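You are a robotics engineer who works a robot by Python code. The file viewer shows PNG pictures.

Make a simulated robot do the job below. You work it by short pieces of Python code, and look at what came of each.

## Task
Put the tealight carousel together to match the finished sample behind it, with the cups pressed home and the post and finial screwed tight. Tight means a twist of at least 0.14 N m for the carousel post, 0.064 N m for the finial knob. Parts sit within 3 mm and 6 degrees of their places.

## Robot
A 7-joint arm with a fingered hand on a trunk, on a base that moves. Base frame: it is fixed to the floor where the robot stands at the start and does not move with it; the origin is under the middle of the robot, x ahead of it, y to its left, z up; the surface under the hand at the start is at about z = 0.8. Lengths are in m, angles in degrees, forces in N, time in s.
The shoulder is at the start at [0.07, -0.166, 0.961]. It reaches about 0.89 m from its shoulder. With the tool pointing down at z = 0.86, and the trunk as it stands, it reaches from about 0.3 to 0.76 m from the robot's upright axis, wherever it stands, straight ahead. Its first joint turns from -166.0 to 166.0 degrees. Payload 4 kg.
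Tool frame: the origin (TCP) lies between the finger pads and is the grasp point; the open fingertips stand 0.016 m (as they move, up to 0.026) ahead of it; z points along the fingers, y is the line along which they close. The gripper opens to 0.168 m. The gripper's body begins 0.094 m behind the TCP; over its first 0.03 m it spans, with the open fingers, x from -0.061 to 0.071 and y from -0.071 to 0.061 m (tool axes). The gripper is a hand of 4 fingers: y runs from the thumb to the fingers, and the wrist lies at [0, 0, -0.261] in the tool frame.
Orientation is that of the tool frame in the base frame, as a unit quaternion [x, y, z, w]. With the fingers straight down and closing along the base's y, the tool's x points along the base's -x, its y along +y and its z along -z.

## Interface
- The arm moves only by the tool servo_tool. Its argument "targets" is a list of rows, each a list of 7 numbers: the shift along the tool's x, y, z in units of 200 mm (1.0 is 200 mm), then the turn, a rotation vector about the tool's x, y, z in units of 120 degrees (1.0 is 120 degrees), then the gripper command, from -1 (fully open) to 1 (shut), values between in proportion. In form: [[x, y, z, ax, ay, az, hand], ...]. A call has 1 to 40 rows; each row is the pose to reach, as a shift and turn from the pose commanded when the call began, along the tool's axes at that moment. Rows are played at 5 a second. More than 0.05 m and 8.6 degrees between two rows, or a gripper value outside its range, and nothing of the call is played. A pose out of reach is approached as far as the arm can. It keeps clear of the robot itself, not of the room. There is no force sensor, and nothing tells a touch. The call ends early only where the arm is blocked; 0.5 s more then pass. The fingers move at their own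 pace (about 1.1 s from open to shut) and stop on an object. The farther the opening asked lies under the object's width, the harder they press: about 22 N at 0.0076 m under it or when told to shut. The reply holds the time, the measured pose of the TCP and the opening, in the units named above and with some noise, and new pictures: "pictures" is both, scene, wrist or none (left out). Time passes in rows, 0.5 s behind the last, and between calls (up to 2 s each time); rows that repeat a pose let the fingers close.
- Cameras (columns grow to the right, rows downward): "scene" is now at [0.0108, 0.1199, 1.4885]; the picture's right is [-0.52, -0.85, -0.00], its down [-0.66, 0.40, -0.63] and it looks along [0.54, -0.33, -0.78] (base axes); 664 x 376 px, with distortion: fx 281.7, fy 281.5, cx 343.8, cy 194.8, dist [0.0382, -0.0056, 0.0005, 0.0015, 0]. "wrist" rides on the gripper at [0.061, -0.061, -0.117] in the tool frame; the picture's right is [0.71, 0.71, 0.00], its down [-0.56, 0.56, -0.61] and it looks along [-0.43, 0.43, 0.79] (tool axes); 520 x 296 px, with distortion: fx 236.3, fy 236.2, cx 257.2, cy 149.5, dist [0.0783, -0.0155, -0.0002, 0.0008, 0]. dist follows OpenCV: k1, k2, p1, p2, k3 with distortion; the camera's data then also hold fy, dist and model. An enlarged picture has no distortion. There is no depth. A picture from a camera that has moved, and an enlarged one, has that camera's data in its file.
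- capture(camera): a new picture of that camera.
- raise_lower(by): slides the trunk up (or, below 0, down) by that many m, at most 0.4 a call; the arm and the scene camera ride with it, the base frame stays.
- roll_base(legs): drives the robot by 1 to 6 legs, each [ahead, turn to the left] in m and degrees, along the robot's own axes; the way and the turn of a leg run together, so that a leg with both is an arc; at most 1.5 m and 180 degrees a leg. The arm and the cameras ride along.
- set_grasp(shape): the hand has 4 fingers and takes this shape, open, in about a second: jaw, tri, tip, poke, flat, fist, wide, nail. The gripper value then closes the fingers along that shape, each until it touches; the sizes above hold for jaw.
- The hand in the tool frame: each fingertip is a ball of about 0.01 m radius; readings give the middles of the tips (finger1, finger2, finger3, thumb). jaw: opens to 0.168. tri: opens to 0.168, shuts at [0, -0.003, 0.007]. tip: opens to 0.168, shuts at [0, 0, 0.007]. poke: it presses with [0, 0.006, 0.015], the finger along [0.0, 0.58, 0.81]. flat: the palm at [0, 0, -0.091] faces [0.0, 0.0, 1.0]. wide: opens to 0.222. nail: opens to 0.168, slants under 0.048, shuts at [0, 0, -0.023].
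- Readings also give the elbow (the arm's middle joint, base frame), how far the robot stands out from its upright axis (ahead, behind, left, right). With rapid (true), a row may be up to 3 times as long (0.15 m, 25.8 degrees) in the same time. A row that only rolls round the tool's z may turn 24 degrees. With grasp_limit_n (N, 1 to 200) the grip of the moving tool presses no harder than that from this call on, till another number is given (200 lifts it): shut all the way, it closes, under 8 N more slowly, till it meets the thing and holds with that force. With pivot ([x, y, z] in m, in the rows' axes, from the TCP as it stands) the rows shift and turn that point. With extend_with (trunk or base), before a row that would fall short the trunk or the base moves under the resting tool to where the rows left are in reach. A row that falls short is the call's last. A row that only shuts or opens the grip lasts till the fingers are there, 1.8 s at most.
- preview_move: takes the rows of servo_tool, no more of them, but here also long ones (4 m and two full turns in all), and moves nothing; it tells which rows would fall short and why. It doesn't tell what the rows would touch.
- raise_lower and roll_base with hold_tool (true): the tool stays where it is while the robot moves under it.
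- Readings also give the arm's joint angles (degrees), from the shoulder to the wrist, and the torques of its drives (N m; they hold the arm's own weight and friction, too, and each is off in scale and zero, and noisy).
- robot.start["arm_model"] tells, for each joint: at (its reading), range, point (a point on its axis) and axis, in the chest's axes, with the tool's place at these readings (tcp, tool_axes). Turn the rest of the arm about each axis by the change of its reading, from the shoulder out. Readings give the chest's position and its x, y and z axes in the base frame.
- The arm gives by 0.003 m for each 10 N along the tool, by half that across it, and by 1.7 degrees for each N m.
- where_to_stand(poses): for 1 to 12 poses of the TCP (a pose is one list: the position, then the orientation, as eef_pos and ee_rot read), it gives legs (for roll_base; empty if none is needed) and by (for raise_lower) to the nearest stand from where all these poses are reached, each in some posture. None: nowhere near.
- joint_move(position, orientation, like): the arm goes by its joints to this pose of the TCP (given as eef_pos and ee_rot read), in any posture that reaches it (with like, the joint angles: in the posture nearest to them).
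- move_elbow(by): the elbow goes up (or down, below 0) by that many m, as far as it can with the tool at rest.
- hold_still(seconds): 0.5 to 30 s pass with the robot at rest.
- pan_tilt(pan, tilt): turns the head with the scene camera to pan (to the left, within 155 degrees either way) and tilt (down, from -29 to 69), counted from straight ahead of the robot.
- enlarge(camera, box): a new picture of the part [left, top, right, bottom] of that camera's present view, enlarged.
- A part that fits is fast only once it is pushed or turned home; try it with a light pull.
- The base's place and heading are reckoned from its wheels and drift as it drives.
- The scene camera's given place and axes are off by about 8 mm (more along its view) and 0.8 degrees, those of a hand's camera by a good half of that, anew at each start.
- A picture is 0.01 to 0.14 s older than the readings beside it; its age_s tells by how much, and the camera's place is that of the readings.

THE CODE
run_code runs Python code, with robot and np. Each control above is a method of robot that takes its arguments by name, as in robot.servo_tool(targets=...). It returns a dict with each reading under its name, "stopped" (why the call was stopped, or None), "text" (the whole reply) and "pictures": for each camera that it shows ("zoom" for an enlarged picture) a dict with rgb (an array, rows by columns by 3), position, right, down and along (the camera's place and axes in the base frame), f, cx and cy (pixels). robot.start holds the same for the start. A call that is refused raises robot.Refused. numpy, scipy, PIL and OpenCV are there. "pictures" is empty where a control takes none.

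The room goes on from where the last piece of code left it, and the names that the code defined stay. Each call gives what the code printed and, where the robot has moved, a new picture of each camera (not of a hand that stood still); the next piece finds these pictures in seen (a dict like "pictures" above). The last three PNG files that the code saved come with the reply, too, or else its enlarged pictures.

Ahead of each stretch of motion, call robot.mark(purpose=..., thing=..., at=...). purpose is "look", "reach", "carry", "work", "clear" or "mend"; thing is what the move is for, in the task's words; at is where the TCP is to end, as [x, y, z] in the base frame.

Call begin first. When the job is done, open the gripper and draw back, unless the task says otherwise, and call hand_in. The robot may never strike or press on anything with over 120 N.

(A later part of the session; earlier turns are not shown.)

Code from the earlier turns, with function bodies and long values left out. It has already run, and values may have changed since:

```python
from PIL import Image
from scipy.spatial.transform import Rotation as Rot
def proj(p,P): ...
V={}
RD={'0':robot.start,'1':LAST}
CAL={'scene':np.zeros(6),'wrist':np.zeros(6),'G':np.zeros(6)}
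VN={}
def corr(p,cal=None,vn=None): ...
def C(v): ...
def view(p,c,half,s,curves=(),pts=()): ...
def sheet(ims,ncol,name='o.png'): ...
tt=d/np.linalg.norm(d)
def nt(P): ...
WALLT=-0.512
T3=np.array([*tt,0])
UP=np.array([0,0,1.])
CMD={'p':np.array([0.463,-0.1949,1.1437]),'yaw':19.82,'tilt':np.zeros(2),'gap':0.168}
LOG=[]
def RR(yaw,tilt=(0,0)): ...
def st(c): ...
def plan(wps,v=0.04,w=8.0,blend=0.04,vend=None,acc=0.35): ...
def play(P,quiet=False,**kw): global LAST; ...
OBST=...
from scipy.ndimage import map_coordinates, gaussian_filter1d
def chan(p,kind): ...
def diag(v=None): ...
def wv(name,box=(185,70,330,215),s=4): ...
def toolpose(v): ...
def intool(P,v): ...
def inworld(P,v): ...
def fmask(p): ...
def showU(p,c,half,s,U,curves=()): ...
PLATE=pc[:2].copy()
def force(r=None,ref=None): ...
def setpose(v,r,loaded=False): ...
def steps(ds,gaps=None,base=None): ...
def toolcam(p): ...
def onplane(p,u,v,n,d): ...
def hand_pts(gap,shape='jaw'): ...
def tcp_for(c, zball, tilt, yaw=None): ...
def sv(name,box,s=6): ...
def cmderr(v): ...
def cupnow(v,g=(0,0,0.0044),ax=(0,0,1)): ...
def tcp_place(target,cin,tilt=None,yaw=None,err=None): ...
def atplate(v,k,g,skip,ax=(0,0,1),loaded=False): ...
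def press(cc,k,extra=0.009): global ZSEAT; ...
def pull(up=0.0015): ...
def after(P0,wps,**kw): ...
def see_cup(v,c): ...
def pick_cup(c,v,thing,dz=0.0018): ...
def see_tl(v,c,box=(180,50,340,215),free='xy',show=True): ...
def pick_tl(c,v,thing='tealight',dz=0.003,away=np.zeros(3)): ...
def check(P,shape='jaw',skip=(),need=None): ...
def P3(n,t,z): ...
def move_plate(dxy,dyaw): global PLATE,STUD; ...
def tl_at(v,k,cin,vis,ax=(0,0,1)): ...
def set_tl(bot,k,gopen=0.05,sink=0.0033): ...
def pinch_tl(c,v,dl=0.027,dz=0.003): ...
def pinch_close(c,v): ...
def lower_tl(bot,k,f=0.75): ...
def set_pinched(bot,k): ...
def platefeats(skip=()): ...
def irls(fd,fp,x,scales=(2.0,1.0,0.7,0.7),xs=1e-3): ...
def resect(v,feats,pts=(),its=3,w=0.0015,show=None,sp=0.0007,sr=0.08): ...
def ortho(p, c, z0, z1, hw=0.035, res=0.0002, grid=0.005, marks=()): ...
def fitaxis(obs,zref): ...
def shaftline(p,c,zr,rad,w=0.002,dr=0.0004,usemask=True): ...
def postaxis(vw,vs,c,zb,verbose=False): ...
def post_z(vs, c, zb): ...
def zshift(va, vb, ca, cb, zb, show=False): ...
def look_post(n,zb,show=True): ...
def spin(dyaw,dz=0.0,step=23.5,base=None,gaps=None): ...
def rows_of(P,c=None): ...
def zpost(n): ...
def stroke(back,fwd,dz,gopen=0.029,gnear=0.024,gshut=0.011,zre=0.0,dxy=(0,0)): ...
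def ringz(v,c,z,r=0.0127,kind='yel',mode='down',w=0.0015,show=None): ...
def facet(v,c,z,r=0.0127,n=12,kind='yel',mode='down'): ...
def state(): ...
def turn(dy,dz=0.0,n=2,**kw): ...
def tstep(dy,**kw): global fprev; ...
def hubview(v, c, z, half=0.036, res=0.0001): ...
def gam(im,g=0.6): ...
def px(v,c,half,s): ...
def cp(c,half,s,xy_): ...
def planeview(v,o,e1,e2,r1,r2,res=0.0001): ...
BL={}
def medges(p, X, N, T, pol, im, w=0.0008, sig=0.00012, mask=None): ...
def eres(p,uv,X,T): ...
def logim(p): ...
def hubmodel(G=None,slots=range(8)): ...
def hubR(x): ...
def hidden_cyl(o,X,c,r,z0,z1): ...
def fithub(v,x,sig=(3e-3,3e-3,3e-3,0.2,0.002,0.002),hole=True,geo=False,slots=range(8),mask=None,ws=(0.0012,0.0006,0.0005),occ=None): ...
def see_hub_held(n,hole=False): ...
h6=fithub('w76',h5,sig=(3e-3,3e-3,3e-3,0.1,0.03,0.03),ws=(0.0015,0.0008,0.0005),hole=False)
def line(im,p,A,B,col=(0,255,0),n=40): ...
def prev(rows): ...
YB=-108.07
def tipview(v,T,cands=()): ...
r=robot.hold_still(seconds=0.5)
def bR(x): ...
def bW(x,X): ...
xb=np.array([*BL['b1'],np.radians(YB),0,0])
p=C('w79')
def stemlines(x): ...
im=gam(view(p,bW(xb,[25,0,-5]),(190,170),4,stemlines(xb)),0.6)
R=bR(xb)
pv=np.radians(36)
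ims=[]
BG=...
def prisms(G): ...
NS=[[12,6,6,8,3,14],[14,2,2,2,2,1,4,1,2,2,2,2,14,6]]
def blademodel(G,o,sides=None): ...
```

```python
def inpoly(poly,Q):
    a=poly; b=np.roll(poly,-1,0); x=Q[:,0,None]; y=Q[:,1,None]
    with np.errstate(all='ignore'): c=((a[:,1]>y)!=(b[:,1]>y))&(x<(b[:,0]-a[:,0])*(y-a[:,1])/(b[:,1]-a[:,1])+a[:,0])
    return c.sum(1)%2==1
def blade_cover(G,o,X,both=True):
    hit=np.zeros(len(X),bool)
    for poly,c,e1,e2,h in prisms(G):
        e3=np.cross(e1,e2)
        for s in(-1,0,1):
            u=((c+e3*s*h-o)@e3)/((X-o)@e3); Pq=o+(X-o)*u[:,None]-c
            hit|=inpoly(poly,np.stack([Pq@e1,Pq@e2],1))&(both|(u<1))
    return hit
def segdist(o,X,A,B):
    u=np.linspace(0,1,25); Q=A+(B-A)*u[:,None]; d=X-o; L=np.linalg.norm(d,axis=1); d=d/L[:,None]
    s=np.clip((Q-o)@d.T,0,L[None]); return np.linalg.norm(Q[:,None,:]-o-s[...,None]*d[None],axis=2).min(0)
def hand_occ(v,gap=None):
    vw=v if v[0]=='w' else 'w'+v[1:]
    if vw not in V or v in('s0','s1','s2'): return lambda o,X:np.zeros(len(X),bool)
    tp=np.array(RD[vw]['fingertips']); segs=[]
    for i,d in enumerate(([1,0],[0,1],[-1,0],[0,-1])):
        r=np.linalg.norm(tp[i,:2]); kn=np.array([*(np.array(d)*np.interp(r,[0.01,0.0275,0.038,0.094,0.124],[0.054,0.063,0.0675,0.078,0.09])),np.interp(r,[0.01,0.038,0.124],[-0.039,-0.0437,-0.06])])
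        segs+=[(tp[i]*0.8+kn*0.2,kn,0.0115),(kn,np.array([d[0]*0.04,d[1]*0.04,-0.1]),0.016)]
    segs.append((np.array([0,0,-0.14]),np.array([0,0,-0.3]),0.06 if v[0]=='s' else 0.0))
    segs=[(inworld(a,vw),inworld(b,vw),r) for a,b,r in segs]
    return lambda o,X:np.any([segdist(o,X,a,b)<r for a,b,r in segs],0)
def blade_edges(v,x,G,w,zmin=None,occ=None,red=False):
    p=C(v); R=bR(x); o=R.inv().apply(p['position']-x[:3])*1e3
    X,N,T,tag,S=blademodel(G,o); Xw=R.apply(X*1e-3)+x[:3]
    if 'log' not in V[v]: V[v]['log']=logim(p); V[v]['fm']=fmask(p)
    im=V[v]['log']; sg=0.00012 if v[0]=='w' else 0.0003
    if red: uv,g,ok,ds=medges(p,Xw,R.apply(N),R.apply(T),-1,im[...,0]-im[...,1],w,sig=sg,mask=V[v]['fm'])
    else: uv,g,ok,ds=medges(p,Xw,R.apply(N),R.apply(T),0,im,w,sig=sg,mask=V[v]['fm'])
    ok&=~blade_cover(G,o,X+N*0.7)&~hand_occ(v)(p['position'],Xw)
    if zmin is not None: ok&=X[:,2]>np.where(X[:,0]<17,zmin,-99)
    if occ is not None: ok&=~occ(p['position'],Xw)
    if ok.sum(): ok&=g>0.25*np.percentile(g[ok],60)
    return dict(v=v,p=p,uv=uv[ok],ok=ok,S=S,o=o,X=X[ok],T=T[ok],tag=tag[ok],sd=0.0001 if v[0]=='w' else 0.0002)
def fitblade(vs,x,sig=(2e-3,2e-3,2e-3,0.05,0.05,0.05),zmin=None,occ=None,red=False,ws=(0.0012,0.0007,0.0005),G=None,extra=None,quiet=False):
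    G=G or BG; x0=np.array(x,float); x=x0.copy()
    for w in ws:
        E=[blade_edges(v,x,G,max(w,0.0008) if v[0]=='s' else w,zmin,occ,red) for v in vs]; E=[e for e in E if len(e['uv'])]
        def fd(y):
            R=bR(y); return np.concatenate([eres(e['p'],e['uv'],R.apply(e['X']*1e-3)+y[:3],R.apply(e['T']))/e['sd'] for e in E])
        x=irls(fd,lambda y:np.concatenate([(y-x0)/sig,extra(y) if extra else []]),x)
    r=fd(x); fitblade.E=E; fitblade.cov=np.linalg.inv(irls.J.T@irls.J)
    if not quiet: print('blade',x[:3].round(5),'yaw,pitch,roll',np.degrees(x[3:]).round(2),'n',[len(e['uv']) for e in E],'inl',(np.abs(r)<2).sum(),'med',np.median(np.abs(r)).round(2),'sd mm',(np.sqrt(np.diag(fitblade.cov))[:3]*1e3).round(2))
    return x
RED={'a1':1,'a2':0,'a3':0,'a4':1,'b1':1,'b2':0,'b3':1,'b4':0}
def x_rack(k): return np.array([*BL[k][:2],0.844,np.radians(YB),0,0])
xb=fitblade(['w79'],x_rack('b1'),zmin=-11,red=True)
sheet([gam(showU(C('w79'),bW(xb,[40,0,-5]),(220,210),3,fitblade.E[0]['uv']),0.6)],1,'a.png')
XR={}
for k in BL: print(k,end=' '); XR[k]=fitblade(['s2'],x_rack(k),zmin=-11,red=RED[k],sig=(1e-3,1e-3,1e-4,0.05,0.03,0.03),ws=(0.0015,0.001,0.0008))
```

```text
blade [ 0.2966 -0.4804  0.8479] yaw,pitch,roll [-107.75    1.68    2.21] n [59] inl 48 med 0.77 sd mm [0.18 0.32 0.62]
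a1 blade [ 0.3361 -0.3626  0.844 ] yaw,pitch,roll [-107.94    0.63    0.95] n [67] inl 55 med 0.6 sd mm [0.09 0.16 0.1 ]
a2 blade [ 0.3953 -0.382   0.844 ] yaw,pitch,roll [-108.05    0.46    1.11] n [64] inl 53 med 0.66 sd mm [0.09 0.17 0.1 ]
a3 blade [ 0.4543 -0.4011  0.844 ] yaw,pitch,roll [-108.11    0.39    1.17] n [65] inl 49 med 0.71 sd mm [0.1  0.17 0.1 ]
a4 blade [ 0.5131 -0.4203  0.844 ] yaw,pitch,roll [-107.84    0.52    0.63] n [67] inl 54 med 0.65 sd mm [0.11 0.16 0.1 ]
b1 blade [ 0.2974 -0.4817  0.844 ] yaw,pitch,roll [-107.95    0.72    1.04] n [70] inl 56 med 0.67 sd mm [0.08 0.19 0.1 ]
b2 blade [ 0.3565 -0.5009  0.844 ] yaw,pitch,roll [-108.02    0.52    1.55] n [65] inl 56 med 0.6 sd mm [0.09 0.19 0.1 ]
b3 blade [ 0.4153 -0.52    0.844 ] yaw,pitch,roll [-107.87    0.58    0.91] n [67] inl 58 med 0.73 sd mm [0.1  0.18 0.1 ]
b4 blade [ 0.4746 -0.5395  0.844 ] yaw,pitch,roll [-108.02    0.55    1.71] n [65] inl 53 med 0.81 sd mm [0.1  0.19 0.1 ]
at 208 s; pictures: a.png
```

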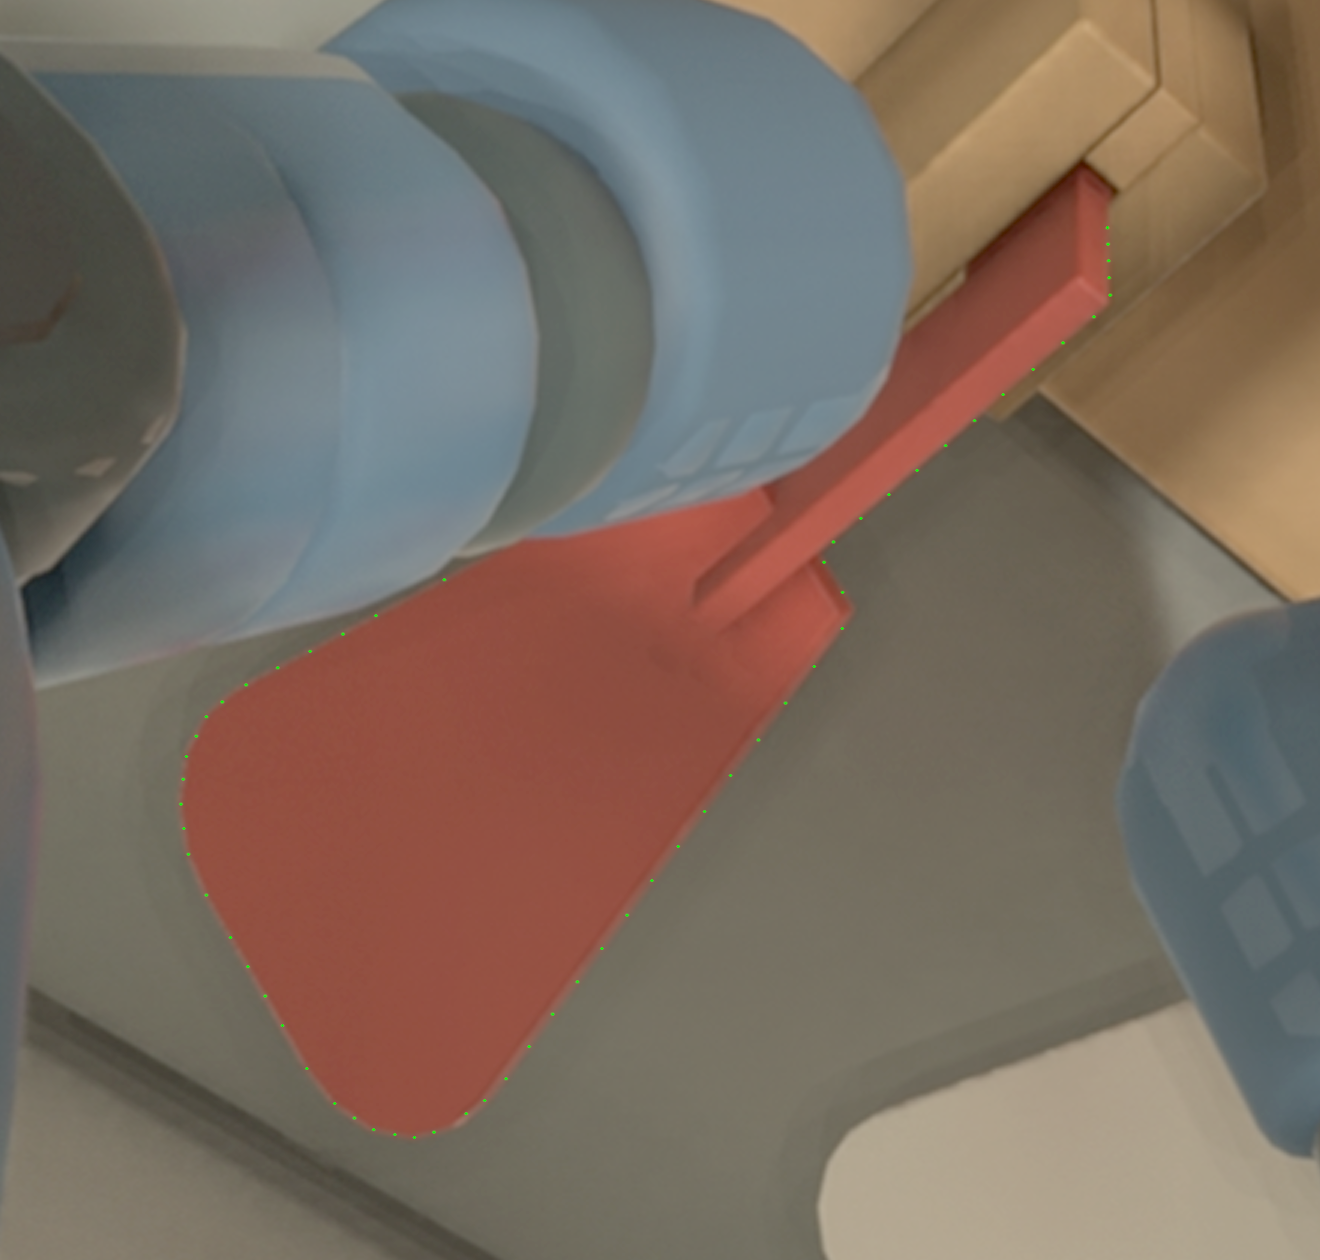

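```python
SC0=np.array([0.4513,-0.2064])
def x_slot(c,ph,z=0.9865,r=0.0145): return np.array([c[0]+r*np.cos(ph),c[1]+r*np.sin(ph),z,ph,0,0])
p=C('w1'); im=chan(p,'red'); sc=[]
for a in np.arange(0,90,1.0):
    Q=np.vstack([bW(x_slot(SC0,np.radians(a+90*k)),[[x_,0,0] for x_ in range(2,34,2)]) for k in range(4)]); uv=proj(p,Q); sc.append(map_coordinates(im,[uv[:,1],uv[:,0]],order=1).mean())
a0=np.argmax(gaussian_filter1d(sc,1.5,mode='wrap')); print('red at',a0)
XS={k:x_slot(SC0,np.radians(a0+45*k)) for k in range(8)}
def occ_others(xs,c,fin=True):
    def f(o,X):
        h=hidden_cyl(o,X,c,0.0135,0.988,1.012)&fin|hidden_cyl(o,X,c,0.012,0.975,0.988)
        for x in xs:
            R=bR(x).inv(); h|=blade_cover(BG,R.apply(o-x[:3])*1e3,R.apply(X-x[:3])*1e3,both=False)
        return h
    return f
ims=[]
for k in range(8):
    print(k,end=' '); XS[k]=fitblade(['w0','w1','s1'],XS[k],zmin=-10,red=k%2==0,occ=occ_others([XS[j] for j in range(8) if j!=k],SC0),sig=(1e-3,1e-3,1e-3,0.03,0.02,0.02),ws=(0.0015,0.001,0.0007)); print('   r',np.linalg.norm(XS[k][:2]-SC0).round(5))
    ims.append({e['v']:e['uv'] for e in fitblade.E})
sheet([gam(showU(C(v),[*SC0,0.98],(450,400),1,np.vstack([i[v] for i in ims if v in i])),0.7) for v in('w0','w1')],2,'a.png')
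```

```text
red at 2
0 Traceback (most recent call last):
  File "code123", line 17, in <module>
    print(k,end=' '); XS[k]=fitblade(['w0','w1','s1'],XS[k],zmin=-10,red=k%2==0,occ=occ_others([XS[j] for j in range(8) if j!=k],SC0),sig=(1e-3,1e-3,1e-3,0.03,0.02,0.02),ws=(0.0015,0.001,0.0007)); print('   r',np.linalg.norm(XS[k][:2]-SC0).round(5))
                            ~~~~~~~~^^^^^^^^^^^^^^^^^^^^^^^^^^^^^^^^^^^^^^^^^^^^^^^^^^^^^^^^^^^^^^^^^^^^^^^^^^^^^^^^^^^^^^^^^^^^^^^^^^^^^^^^^^^^^^^^^^^^^^^^^^^^^^^^^^^^^^^^^^^^^^^^^^^^^^^^^^^^^^^
  File "code122", line 41, in fitblade
    E=[blade_edges(v,x,G,max(w,0.0008) if v[0]=='s' else w,zmin,occ,red) for v in vs]; E=[e for e in E if len(e['uv'])]
       ~~~~~~~~~~~^^^^^^^^^^^^^^^^^^^^^^^^^^^^^^^^^^^^^^^^^^^^^^^^^^^^^^
  File "code122", line 33, in blade_edges
    ok&=~blade_cover(G,o,X+N*0.7)&~hand_occ(v)(p['position'],Xw)
                                   ~~~~~~~~^^^
  File "code122", line 19, in hand_occ
    tp=np.array(RD[vw]['fingertips']); segs=[]
                ~~^^^^
KeyError: 'w0'
at 208 s; pictures: none, as the robot has not moved
```

```python
_ho=hand_occ
def hand_occ(v):
    vw='w'+v[1:]
    if vw not in RD or v in('s0','s1','s2','w0','w1'): return lambda o,X:np.zeros(len(X),bool)
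    return _ho(v)
ims=[]
for k in range(8):
    print(k,end=' '); XS[k]=fitblade(['w0','w1','s1'],XS[k],zmin=-10,red=k%2==0,occ=occ_others([XS[j] for j in range(8) if j!=k],SC0),sig=(1e-3,1e-3,1e-3,0.03,0.02,0.02),ws=(0.0015,0.001,0.0007)); print('   r',np.linalg.norm(XS[k][:2]-SC0).round(5))
    ims.append({e['v']:e['uv'] for e in fitblade.E})
sheet([gam(showU(C(v),[*SC0,0.98],(450,400),1,np.vstack([i[v] for i in ims if v in i])),0.7) for v in('w0','w1')],2,'a.png')
```

```text
0 blade [ 0.4658 -0.206   0.9881] yaw,pitch,roll [ 1.95 -0.48  1.85] n [57, 68, 61] inl 141 med 0.95 sd mm [0.04 0.05 0.09]
   r 0.01451
1 blade [ 0.4612 -0.1959  0.9878] yaw,pitch,roll [46.96 -0.87  1.59] n [39, 63, 68] inl 133 med 1.01 sd mm [0.04 0.05 0.12]
   r 0.01445
2 blade [ 0.4511 -0.192   0.9875] yaw,pitch,roll [91.84 -0.76  2.76] n [60, 61, 70] inl 132 med 0.96 sd mm [0.08 0.06 0.12]
   r 0.01438
3 blade [ 0.4411 -0.1965  0.9874] yaw,pitch,roll [137.18  -0.01  -0.28] n [65, 33, 67] inl 109 med 1.25 sd mm [0.07 0.06 0.11]
   r 0.01423
4 blade [ 0.4371 -0.207   0.9889] yaw,pitch,roll [181.98   0.77   0.19] n [45, 38, 58] inl 108 med 0.71 sd mm [0.03 0.04 0.08]
   r 0.01419
5 blade [ 0.4415 -0.2168  0.9887] yaw,pitch,roll [227.21   0.17  -2.39] n [55, 20, 40] inl 77 med 1.17 sd mm [0.05 0.05 0.16]
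   r 0.01426
6 blade [ 0.4517 -0.2207  0.9882] yaw,pitch,roll [272.26   0.08  -1.08] n [46, 17, 57] inl 93 med 0.74 sd mm [0.06 0.05 0.1 ]
   r 0.01425
7 blade [ 0.462  -0.2155  0.9849] yaw,pitch,roll [316.44  -3.43   0.78] n [15, 63, 51] inl 81 med 1.49 sd mm [0.06 0.07 0.12]
   r 0.01403
at 208 s; pictures: a.png
```

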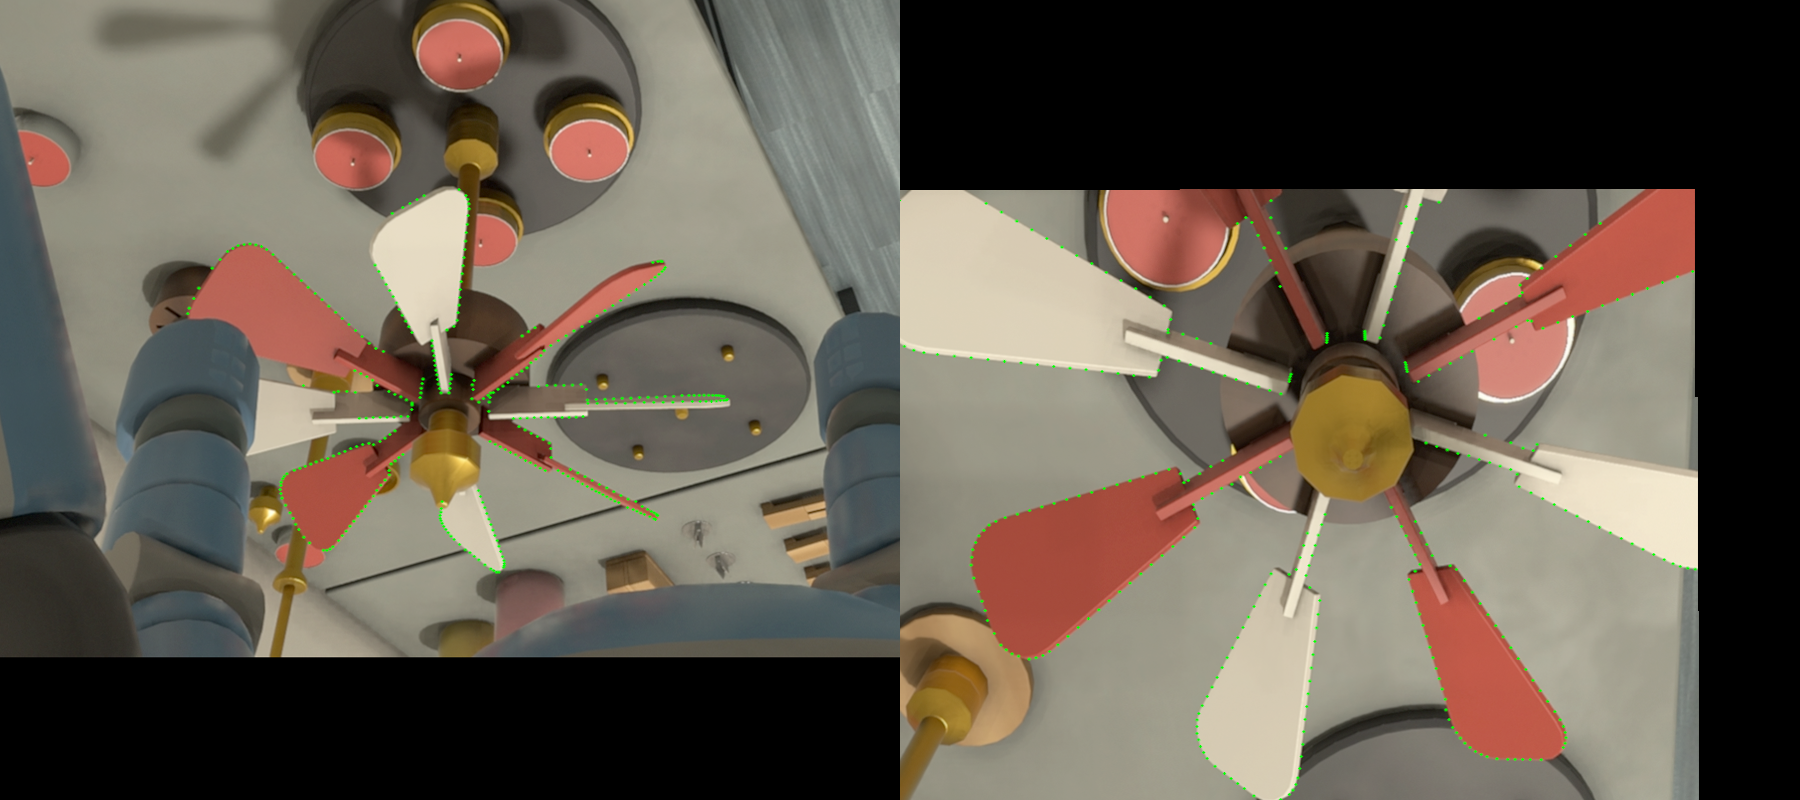

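```python
IDX=[(j,i,u) for j in range(2) for i in range(len(NS[j])) for u in (np.arange(NS[j][i])+0.5)/NS[j][i]]
IJ=np.array([a[0] for a in IDX]); II=np.array([a[1] for a in IDX]); IU=np.array([a[2] for a in IDX])
def bladeX(G):
    X=np.zeros((len(IDX),3));T=X.copy();E3=X.copy()
    for j,(poly,c,e1,e2,h) in enumerate(prisms(G)):
        m=IJ==j; a=poly[II[m]]; b=np.roll(poly,-1,0)[II[m]]; q=a+(b-a)*IU[m,None]; d=(b-a)/np.linalg.norm(b-a,axis=1)[:,None]
        X[m]=c+np.outer(q[:,0],e1)+np.outer(q[:,1],e2); T[m]=np.outer(d[:,0],e1)+np.outer(d[:,1],e2); E3[m]=np.cross(e1,e2)*h
    return X,T,E3
FREE=['H','h','zv','al','hv','u0','w0','w1','wa','ub','wb','uc','wc','ud','ue']
VS=['w0','w1','s1']; VN0={v:VN.get(v,np.zeros(6)).copy() for v in VS}
y=np.concatenate([[SC0[0],SC0[1],0.9875,0.0144,np.radians(2)],np.zeros(len(FREE)),np.zeros(18)]); G0=dict(BG)
def unpack(y):
    G=dict(G0); G.update({k:G0[k]+y[5+i]*1e3 for i,k in enumerate(FREE)})
    return G,{k:x_slot(y[:2],y[4]+np.radians(45*k),y[2],y[3]) for k in range(8)},{v:VN0[v]+y[5+len(FREE)+6*i:][:6] for i,v in enumerate(VS)}
for w in(0.0015,0.001,0.0007,0.0005):
    G,XS,vn=unpack(y); BG=G; VN.update(vn)
    E=[(k,blade_edges(v,XS[k],G,max(w,0.0008) if v[0]=='s' else w,-10,occ_others([XS[j] for j in range(8) if j!=k],SC0),k%2==0)) for k in range(8) for v in VS]; E=[(k,e) for k,e in E if len(e['uv'])]
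    def fd(y):
        G,XS,vn=unpack(y); X,T,E3=bladeX(G); ps={v:corr(V[v],CAL,vn[v]) for v in VS}; out=[]
        for k,e in E:
            R=bR(XS[k]); ok=e['ok']; out.append(eres(ps[e['v']],e['uv'],R.apply((X+E3*e['S'][:,None])[ok]*1e-3)+XS[k][:3],R.apply(T[ok]))/e['sd'])
        return np.concatenate(out)
    y=irls(fd,lambda y:np.concatenate([y[5:5+len(FREE)]/0.003,y[5+len(FREE):]/np.tile([5e-4]*3+[0.001]*3,3)]),y,scales=(2,1,0.8))
    r=fd(y); print(w,len(r),np.median(np.abs(r)).round(2),(np.abs(r)<2).mean().round(2))
G,XS,vn=unpack(y); BG=G; VN.update(vn); print(y[:4].round(5),np.degrees(y[4])); print({k:round(float(v),2) for k,v in G.items()}); print({v:((vn[v]-VN0[v])*1e3).round(2) for v in VS})
SAMP=y[:5].copy()
xb=fitblade(['w79'],x_rack('b1'),zmin=-11,red=True)
xb2=fitblade(['w79','s2'],x_rack('b1'),zmin=-11,red=True)
for k in BL: print(k,end=' '); XR[k]=fitblade(['s2'],x_rack(k),zmin=-11,red=RED[k],sig=(1e-3,1e-3,1e-4,0.05,0.03,0.03),ws=(0.0015,0.001,0.0008))
```

```text
0.0015 1241 1.06 0.7
0.001 1311 0.96 0.77
0.0007 1296 0.82 0.8
0.0005 1256 0.76 0.83
[ 0.4512 -0.2062  0.9874  0.0143] 1.9439319661628174
{'H': 11.48, 'h': 1.32, 'tab': 10.0, 'D': 24.0, 'L': 35.0, 'zv': -3.69, 'al': 39.58, 'hv': 0.82, 'u0': 27.51, 'w0': 7.01, 'u1': 73.0, 'w1': 17.17, 'ua': 77.0, 'wa': 17.34, 'ub': 80.32, 'wb': 16.11, 'uc': 82.94, 'wc': 13.89, 'ud': 85.22, 'wd': 9.7, 'ue': 85.33, 'we': 5.0}
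{'w0': array([ 0.22, -0.12,  0.11,  0.31,  1.45,  0.45]), 'w1': array([-0.21, -0.07,  0.22,  0.08,  0.14,  0.02]), 's1': array([-0.01,  0.19, -0.33,  0.18, -0.29, -0.37])}
blade [ 0.2973 -0.4817  0.8455] yaw,pitch,roll [-108.      2.02    0.23] n [59] inl 55 med 0.42 sd mm [0.16 0.24 0.51]
blade [ 0.2983 -0.4834  0.842 ] yaw,pitch,roll [-108.56    0.67   -0.55] n [59, 51] inl 94 med 0.78 sd mm [0.12 0.2  0.36]
a1 blade [ 0.3362 -0.3626  0.844 ] yaw,pitch,roll [-108.03    2.02   -0.8 ] n [72] inl 65 med 0.53 sd mm [0.09 0.16 0.1 ]
a2 blade [ 0.3954 -0.3821  0.844 ] yaw,pitch,roll [-108.03    1.95   -0.71] n [68] inl 68 med 0.4 sd mm [0.09 0.16 0.1 ]
a3 blade [ 0.4545 -0.4013  0.844 ] yaw,pitch,roll [-108.08    1.88   -0.28] n [67] inl 67 med 0.4 sd mm [0.1  0.15 0.1 ]
a4 blade [ 0.5132 -0.4205  0.844 ] yaw,pitch,roll [-107.87    2.1    -0.01] n [71] inl 68 med 0.46 sd mm [0.11 0.18 0.1 ]
b1 blade [ 0.2975 -0.4817  0.844 ] yaw,pitch,roll [-108.13    1.97   -0.19] n [73] inl 71 med 0.4 sd mm [0.08 0.19 0.1 ]
b2 blade [ 0.3566 -0.501   0.844 ] yaw,pitch,roll [-108.03    1.91   -0.27] n [68] inl 66 med 0.31 sd mm [0.08 0.18 0.1 ]
b3 blade [ 0.4155 -0.5203  0.844 ] yaw,pitch,roll [-107.99    2.11   -0.01] n [71] inl 71 med 0.5 sd mm [0.09 0.18 0.1 ]
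b4 blade [ 0.4747 -0.5397  0.844 ] yaw,pitch,roll [-107.95    1.92   -0.18] n [67] inl 67 med 0.28 sd mm [0.1  0.17 0.1 ]
at 208 s; pictures: none, as the robot has not moved
```

```python
xb=fitblade(['w79'],[*XR['b1'][:3],*np.radians([YB,2,0])],zmin=-11,red=True,sig=(8e-4,8e-4,8e-4,0.02,0.005,0.01))
def pick_blade(xb,v,px,thing,deep=3.5,lift=0.034,away=0.002):
    g=bW(xb,[px,0,-deep])+UP*0.0065-cmderr(v)
    print('pinch at nt',nt(g+cmderr(v)).round(4),'wall gap mm',((nt(g+cmderr(v))[1]-0.1343-WALLT)*1e3).round(1),'move',((g-CMD['p'])*1e3).round(1))
    P=plan([dict(p=g+[0,0,0.011],blend=0.006),dict(p=g)],v=0.012)
    P=np.vstack([P,steps([0,0,0,0.002,0.007,0.015,0.025,UP*lift+T3*away],[0.010,0,0,0,0,0,0,0],P[-1])]); check(P,shape='tip')
    robot.mark(purpose='reach',thing=thing,at=[float(x) for x in g])
    play(P,grasp_limit_n=8); return g
g=pick_blade(xb,'w79',9,'red blade')
wv('w80',(150,60,350,260),5); diag('w80')
t,R=toolpose('w80'); x0=np.array([*(t+R.apply([0.009,0,0.002])),*np.radians([YB,2,0])])
sheet([gam(view('w80',bW(x0,[20,0,-10]),(300,260),2.5,stemlines(x0)),0.6)],1,'a.png')
```

```text
blade [ 0.2974 -0.4819  0.8452] yaw,pitch,roll [-108.06    1.88    0.13] n [59] inl 56 med 0.44 sd mm [0.12 0.19 0.36]
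pinch at nt [ 0.4321 -0.3748] wall gap mm 2.9 move [ -0.3  -4.8 -27. ]
rows 12 {'rwall': (0.0044, 10), 'table': (0.0302, 3)}
t 212.2 rows 12 cmd [ 0.2971 -0.4872  0.881 ] -108.1 err mm [-0.9 -1.2 -0.4] deg [-0.23  0.12 -0.07] gap 0.0 stopped None
  q [123.8, -42.7, 32.4, 98.2, 0.3, 49.3, -43.3] tau [-0.21, 0.1, -12.14, -8.39, -0.1, 0.18, 0.06] chest z 1.098
  tips [[0.1027, 0.0, 0.0031], [-0.0003, 0.009, 0.0068], [-0.1032, 0.0006, 0.0015], [-0.0006, -0.0065, 0.0073]]
fk-cmd [-0.8 -0.9 -0.8] read-cmd [-0.9 -1.2 -0.4] cam-cmd [-0.4  0.3 -0.6] [ 0.05 -0.05 -0.  ]
at 212 s; pictures: scene, wrist, a.png
```

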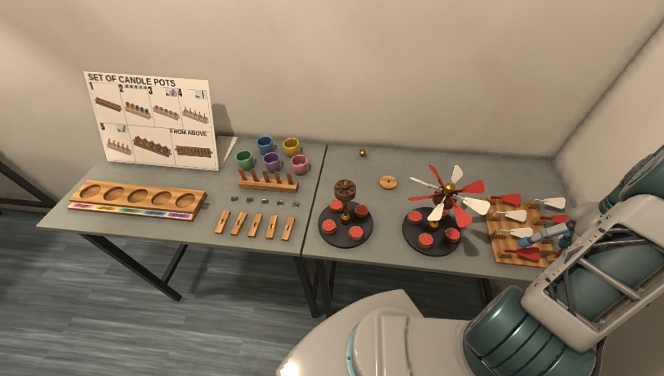

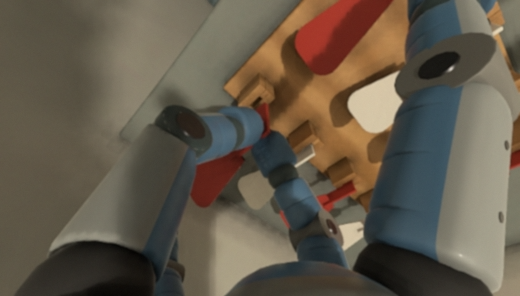

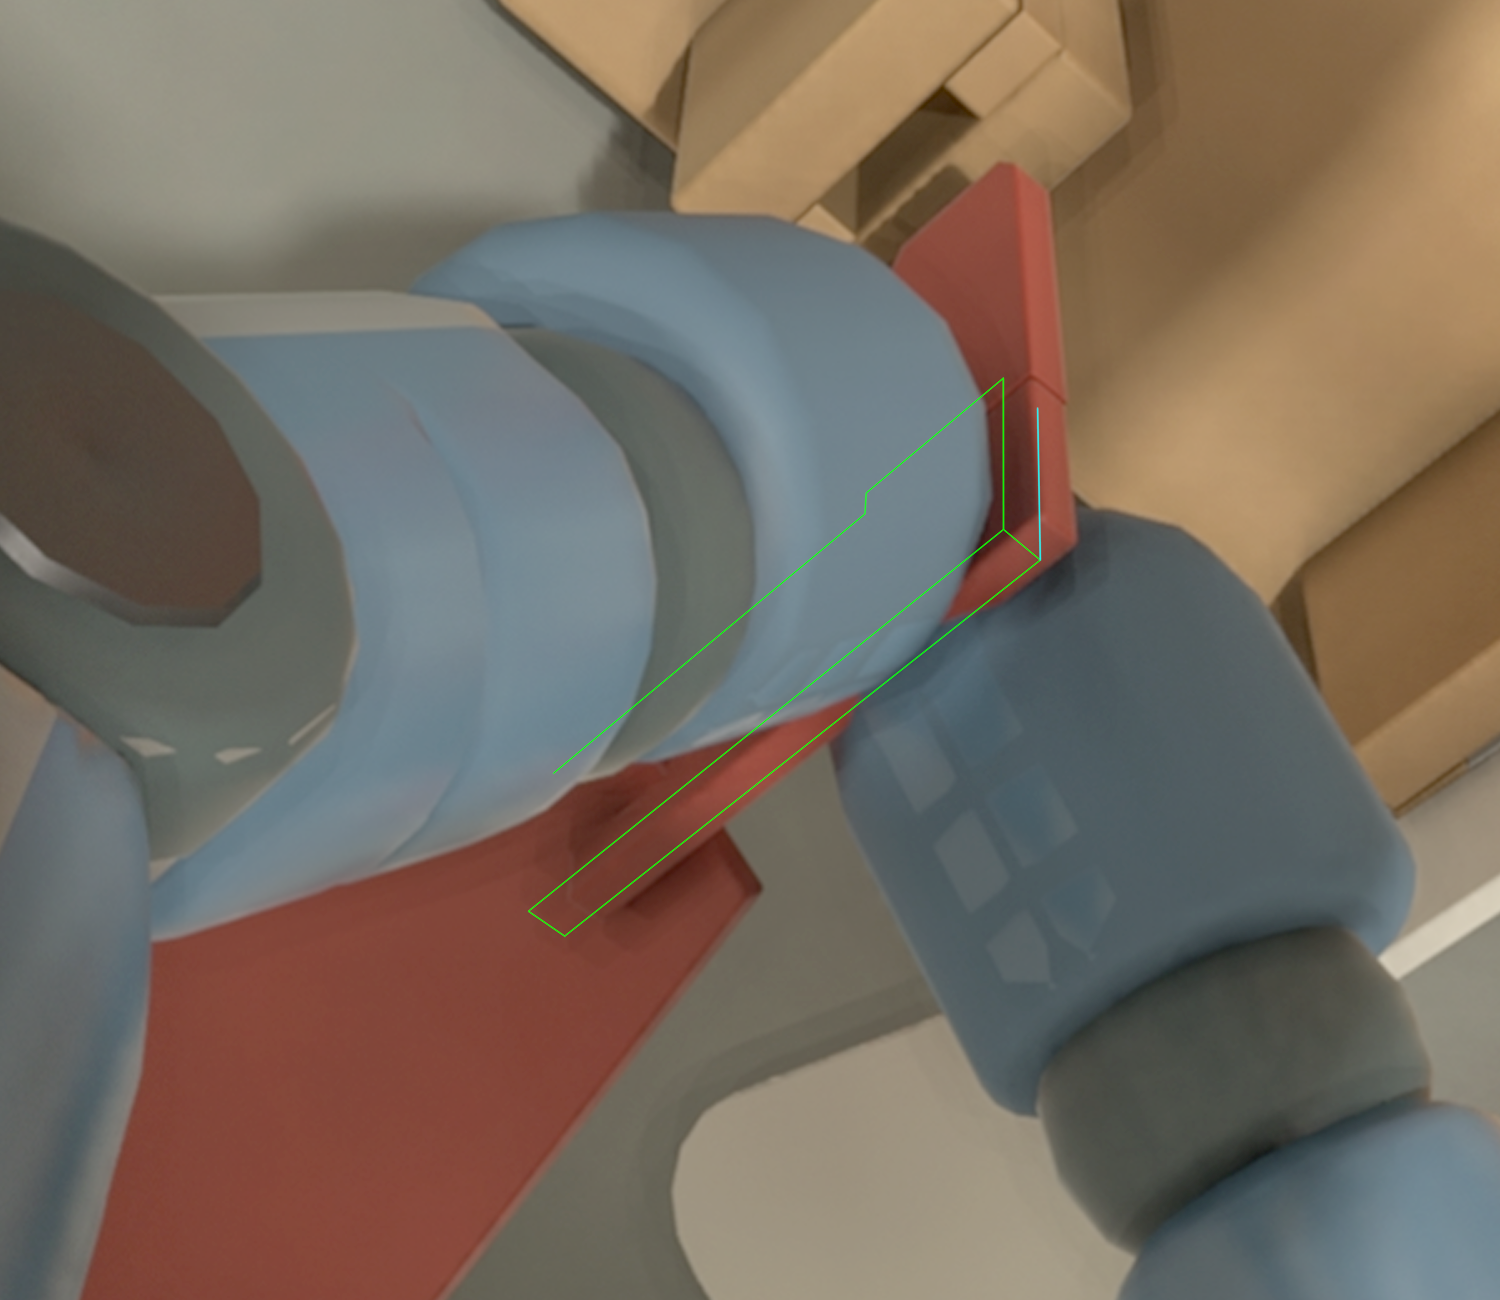

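```python
sv('s80',(470,180,600,290),6)
wv('w80b',(250,0,470,130),4)
RD['w80b']=RD['w80']
for k in('a1','a2','a3','a4'):
    print(k,XR[k][:3].round(5),end=' '); fitblade(['s80'],XR[k],zmin=-11,red=RED[k],sig=(1e-3,1e-3,1e-4,0.05,0.03,0.03),ws=(0.0015,0.001,0.0008))
sheet([gam(C('s80')['rgb'],0.7),gam(C('w80b')['rgb'],0.7)],2,'a.png')
xh=fitblade(['w80'],x0+[0.0005,0.001,0,0,0,0],zmin=-20,red=True,ws=(0.002,0.0012,0.0007,0.0005),extra=lambda y:[intool(bW(y,[9,0,-3]),'w80')[1]/0.0007])
print('in tool',(intool(xh[:3],'w80')*1e3).round(2))
R=bR(xh); sheet([planeview('w80',bW(xh,[0,-1.25,0]),R.apply([1,0,0]),R.apply([0,0,1]),(-0.008,0.018),(-0.04,0.005),res=0.00005),gam(showU(C('w80'),bW(xh,[25,0,-10]),(330,450),1,fitblade.E[0]['uv']),0.6)],2,'b.png')
```

```text
a1 [ 0.3362 -0.3626  0.844 ] blade [ 0.3359 -0.3624  0.844 ] yaw,pitch,roll [-108.13    2.13   -0.41] n [68] inl 64 med 0.44 sd mm [0.08 0.17 0.1 ]
a2 [ 0.3954 -0.3821  0.844 ] blade [ 0.3951 -0.3818  0.844 ] yaw,pitch,roll [-107.99    1.91   -0.65] n [55] inl 55 med 0.21 sd mm [0.09 0.15 0.1 ]
a3 [ 0.4545 -0.4013  0.844 ] blade [ 0.4541 -0.401   0.844 ] yaw,pitch,roll [-108.04    1.88   -0.47] n [67] inl 67 med 0.35 sd mm [0.1  0.15 0.1 ]
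a4 [ 0.5132 -0.4205  0.844 ] blade [ 0.5129 -0.4204  0.844 ] yaw,pitch,roll [-107.85    2.23    0.06] n [71] inl 66 med 0.52 sd mm [0.11 0.17 0.1 ]
blade [ 0.3    -0.4779  0.8781] yaw,pitch,roll [-107.7     2.33   -3.08] n [37] inl 29 med 0.64 sd mm [0.35 0.56 1.01]
in tool [10.83  0.56  2.01]
at 212 s; pictures: a.png, b.png
```

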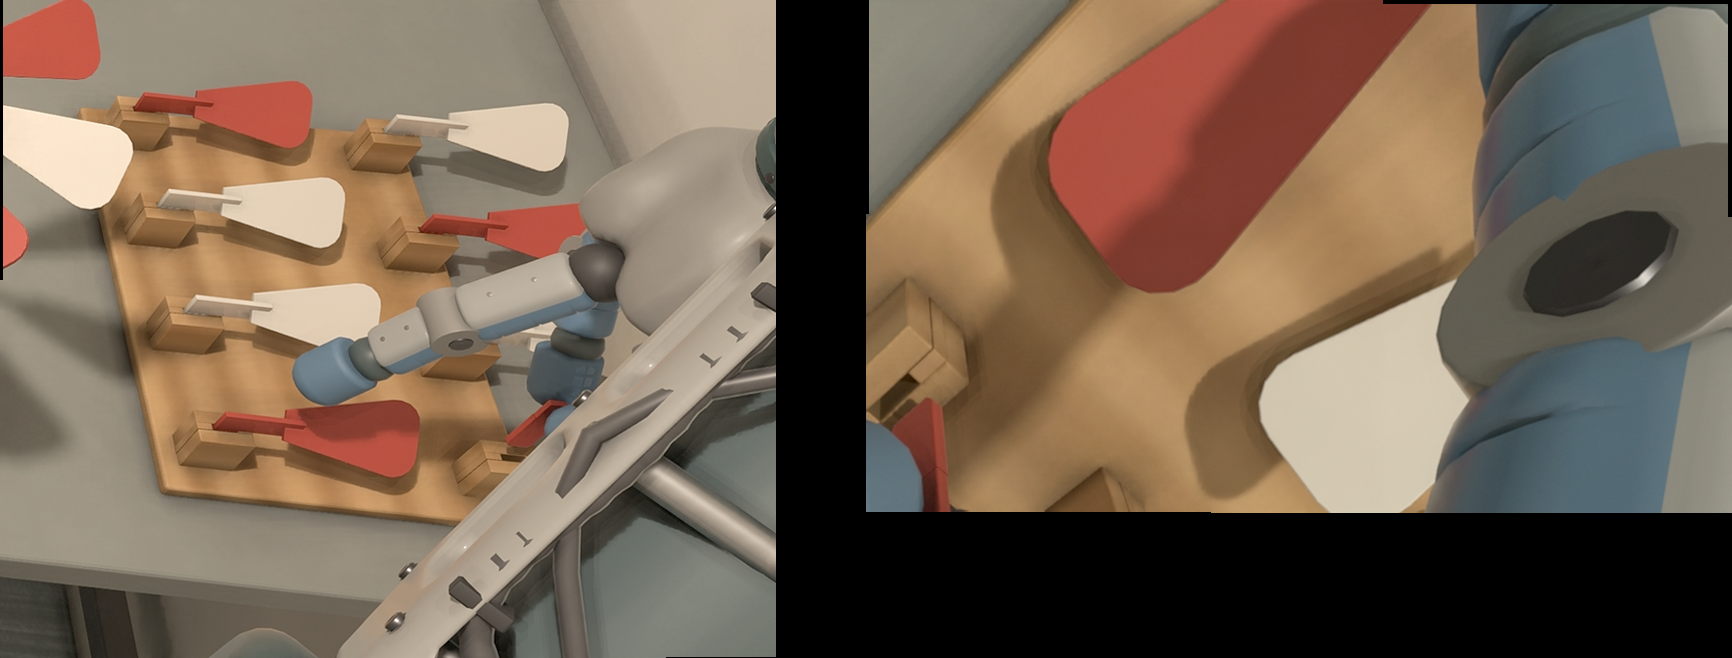

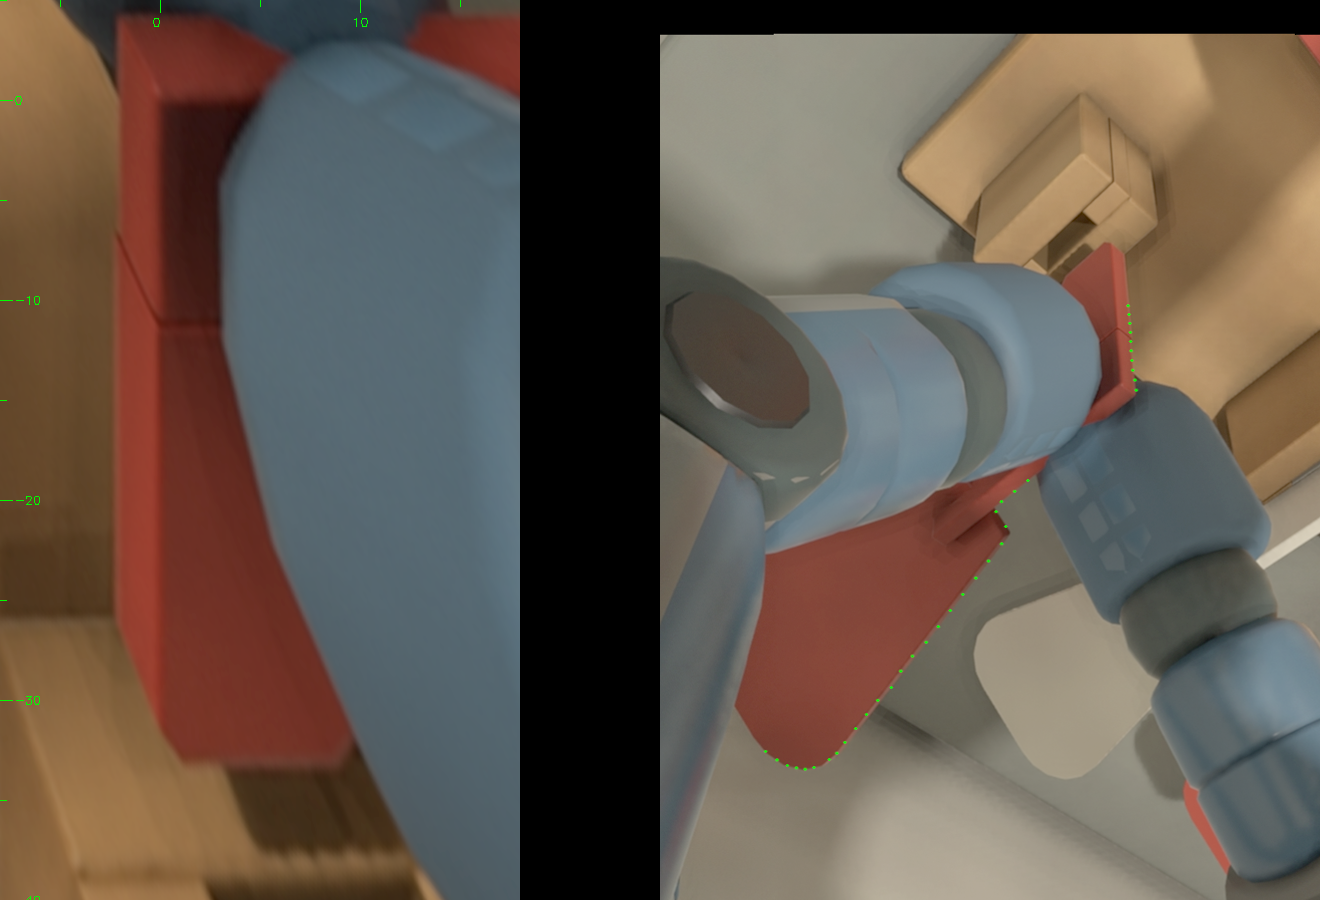

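```python
BG.update(D=33.3,H=11.3,ch=1.0,cz=1.7)
def prisms(G):
    D,tb,c,cz=G['D'],G['tab'],G['ch'],G['cz']
    stem=(np.array([[0,0],[0,-D+cz],[c,-D],[tb-c,-D],[tb,-D+cz],[tb,-G['H']],[G['L'],-G['H']],[G['L'],0]],float),np.zeros(3),np.array([1.,0,0]),np.array([0,0,1.]),G['h'])
    hs=[[G['u'+k],G['w'+k]] for k in'01abcde']; a=np.radians(G['al'])
    vane=(np.array([[u,-w] for u,w in hs]+hs[::-1],float),np.array([0,0,G['zv']]),np.array([1.,0,0]),np.array([0,np.cos(a),np.sin(a)]),G['hv'])
    return [stem,vane]
NS=[[24,1,10,1,12,8,3,18],[14,2,2,2,2,1,4,1,2,2,2,2,14,6]]
IDX=[(j,i,u) for j in range(2) for i in range(len(NS[j])) for u in (np.arange(NS[j][i])+0.5)/NS[j][i]]
IJ=np.array([a[0] for a in IDX]); II=np.array([a[1] for a in IDX]); IU=np.array([a[2] for a in IDX])
xh=fitblade(['w80'],xh,red=True,ws=(0.001,0.0007,0.0005),extra=lambda y:[(intool(bW(y,[9,0,-3]),'w80')[1]-0.0005)/0.0007])
xh=fitblade(['w80','s80'],xh,red=True,ws=(0.001,0.0007,0.0005),occ=lambda o,X:(o[2]>1.3)&(nt(X)[:,1]<-0.372)) if False else xh
def held_of(x,v):
    t,R=toolpose(v); return intool(x[:3],v),R.inv()*bR(x)
def x_of(pos,R):
    e=R.as_euler('ZYX'); return np.array([*pos,e[0],e[1],e[2]])
HELD=held_of(xh,'w80'); print('in tool',(HELD[0]*1e3).round(2))
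HUBX=h6.copy()
def slot_phi(ph):
    a=np.degrees(HUBX[3]); return a+45*np.round((ph-a)/45)
def tcp_for_blade(ph,ztab,err,frac=1.0):
    # tool pose that stands the held blade upright over the slot at azimuth ph, its tab's end ztab above the hub
    x=x_slot(HUBX[:2],np.radians(ph),HUBX[2]+BG['D']*1e-3+ztab,0.01445); Rt=bR(x)*HELD[1].inv()
    d=(Rt*RR(ph).inv()).as_rotvec(); yaw=ph+np.degrees(d[2]); tilt=np.degrees((Rt*RR(yaw).inv()).as_rotvec()[:2])*frac
    R=RR(yaw,tilt); tabin=HELD[0]+HELD[1].apply([0.005,0,-BG['D']*1e-3])
    return bW(x,[5,0,-BG['D']])-R.apply(tabin)-err,yaw,tilt
ph=slot_phi(-131.5); hov,yw,tl=tcp_for_blade(ph,0.004,np.array([-0.0006,-0.0010,-0.0008]),0.7); print(ph,hov,yw,tl)
IDLE=[[0.04,0.04,-0.1],[0.072,0.072,-0.049],[0.103,0.103,0.002]]
P=plan([dict(p=P3(0.44,-0.33,1.085),blend=0.12),dict(p=hov+[0,0,0.06],yaw=yw,tilt=tl,blend=0.035),dict(p=hov,v=0.02)],v=0.045); check(P,shape='tip',need=0.004)
def check_blade(P,skip=()):
    X,_,_=bladeX(BG); X=HELD[1].apply(X*1e-3)+HELD[0]; res={}
    P=np.vstack([st(CMD),P]); P=np.array([P[i]+(P[i+1]-P[i])*u for i in range(len(P)-1) for u in(0.25,0.5,0.75,1)])
    for j,s in enumerate(P):
        W=RR(s[3],s[4:6]).apply(X)+s[:3]; d={'rwall':(W[:,:2]@tt-WALLT).min()}
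        for k,(c,r,z0,z1) in OBST.items():
            if k in skip: continue
            a=np.linalg.norm(W[:,:2]-c,axis=1)-r; b=np.maximum(z0-W[:,2],W[:,2]-z1)
            d[k]=np.where((a<0)&(b<0),np.maximum(a,b),np.hypot(np.maximum(a,0),np.maximum(b,0))).min()
        for k in d:
            if k not in res or d[k]<res[k][0]: res[k]=(round(float(d[k]),4),j//4)
    print('blade',{k:v for k,v in res.items() if v[0]<0.035}); return res
res=check_blade(P); assert min(res['sample'][0],res['sample2'][0])>0.012
robot.mark(purpose='carry',thing='red blade',at=[float(x) for x in hov])
play(P)
wv('w81',(150,20,350,260),5); sv('s81',(300,150,400,255)); diag('w81')
sheet([gam(C('w81')['rgb'],0.6),gam(view('s81',[*PLATE,0.98],(200,250),2.2),0.7)],2,'a.png')
```

```text
blade [ 0.3001 -0.4782  0.8778] yaw,pitch,roll [-107.74    2.3    -2.8 ] n [62] inl 57 med 0.3 sd mm [0.12 0.1  0.31]
in tool [10.64  0.69  2.26]
-131.5081993822586 [0.509  0.0235 1.0161] -131.97882221910376 [-2.5894 -0.2916]
rows 20 {'rwall': (0.0287, 0), 'post': (0.0102, 19), 'myhub': (0.0234, 19)}
blade {'sample2': (0.0302, 10), 'post': (0.0038, 18), 'myhub': (0.0046, 19)}
t 216.8 rows 20 cmd [0.509  0.0235 1.0161] -132.0 err mm [-1.2 -0.6  0.1] deg [ 0.06  0.04 -0.07] gap 0.0 stopped None
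  q [69.1, -76.5, -5.2, 119.5, 5.9, 66.5, 63.8] tau [0.37, 0.39, -6.08, -9.79, -0.05, 0.15, -0.02] chest z 1.098
  tips [[0.0977, 0.0, 0.005], [-0.0005, 0.0092, 0.0056], [-0.0968, 0.0006, 0.0044], [0.0003, -0.0069, 0.0054]]
fk-cmd [-1.3 -0.6  1. ] read-cmd [-1.2 -0.6  0.1] cam-cmd [-0.9 -0.2 -0.4] [0.01 0.03 0.07]
at 217 s; pictures: scene, wrist, a.png
```

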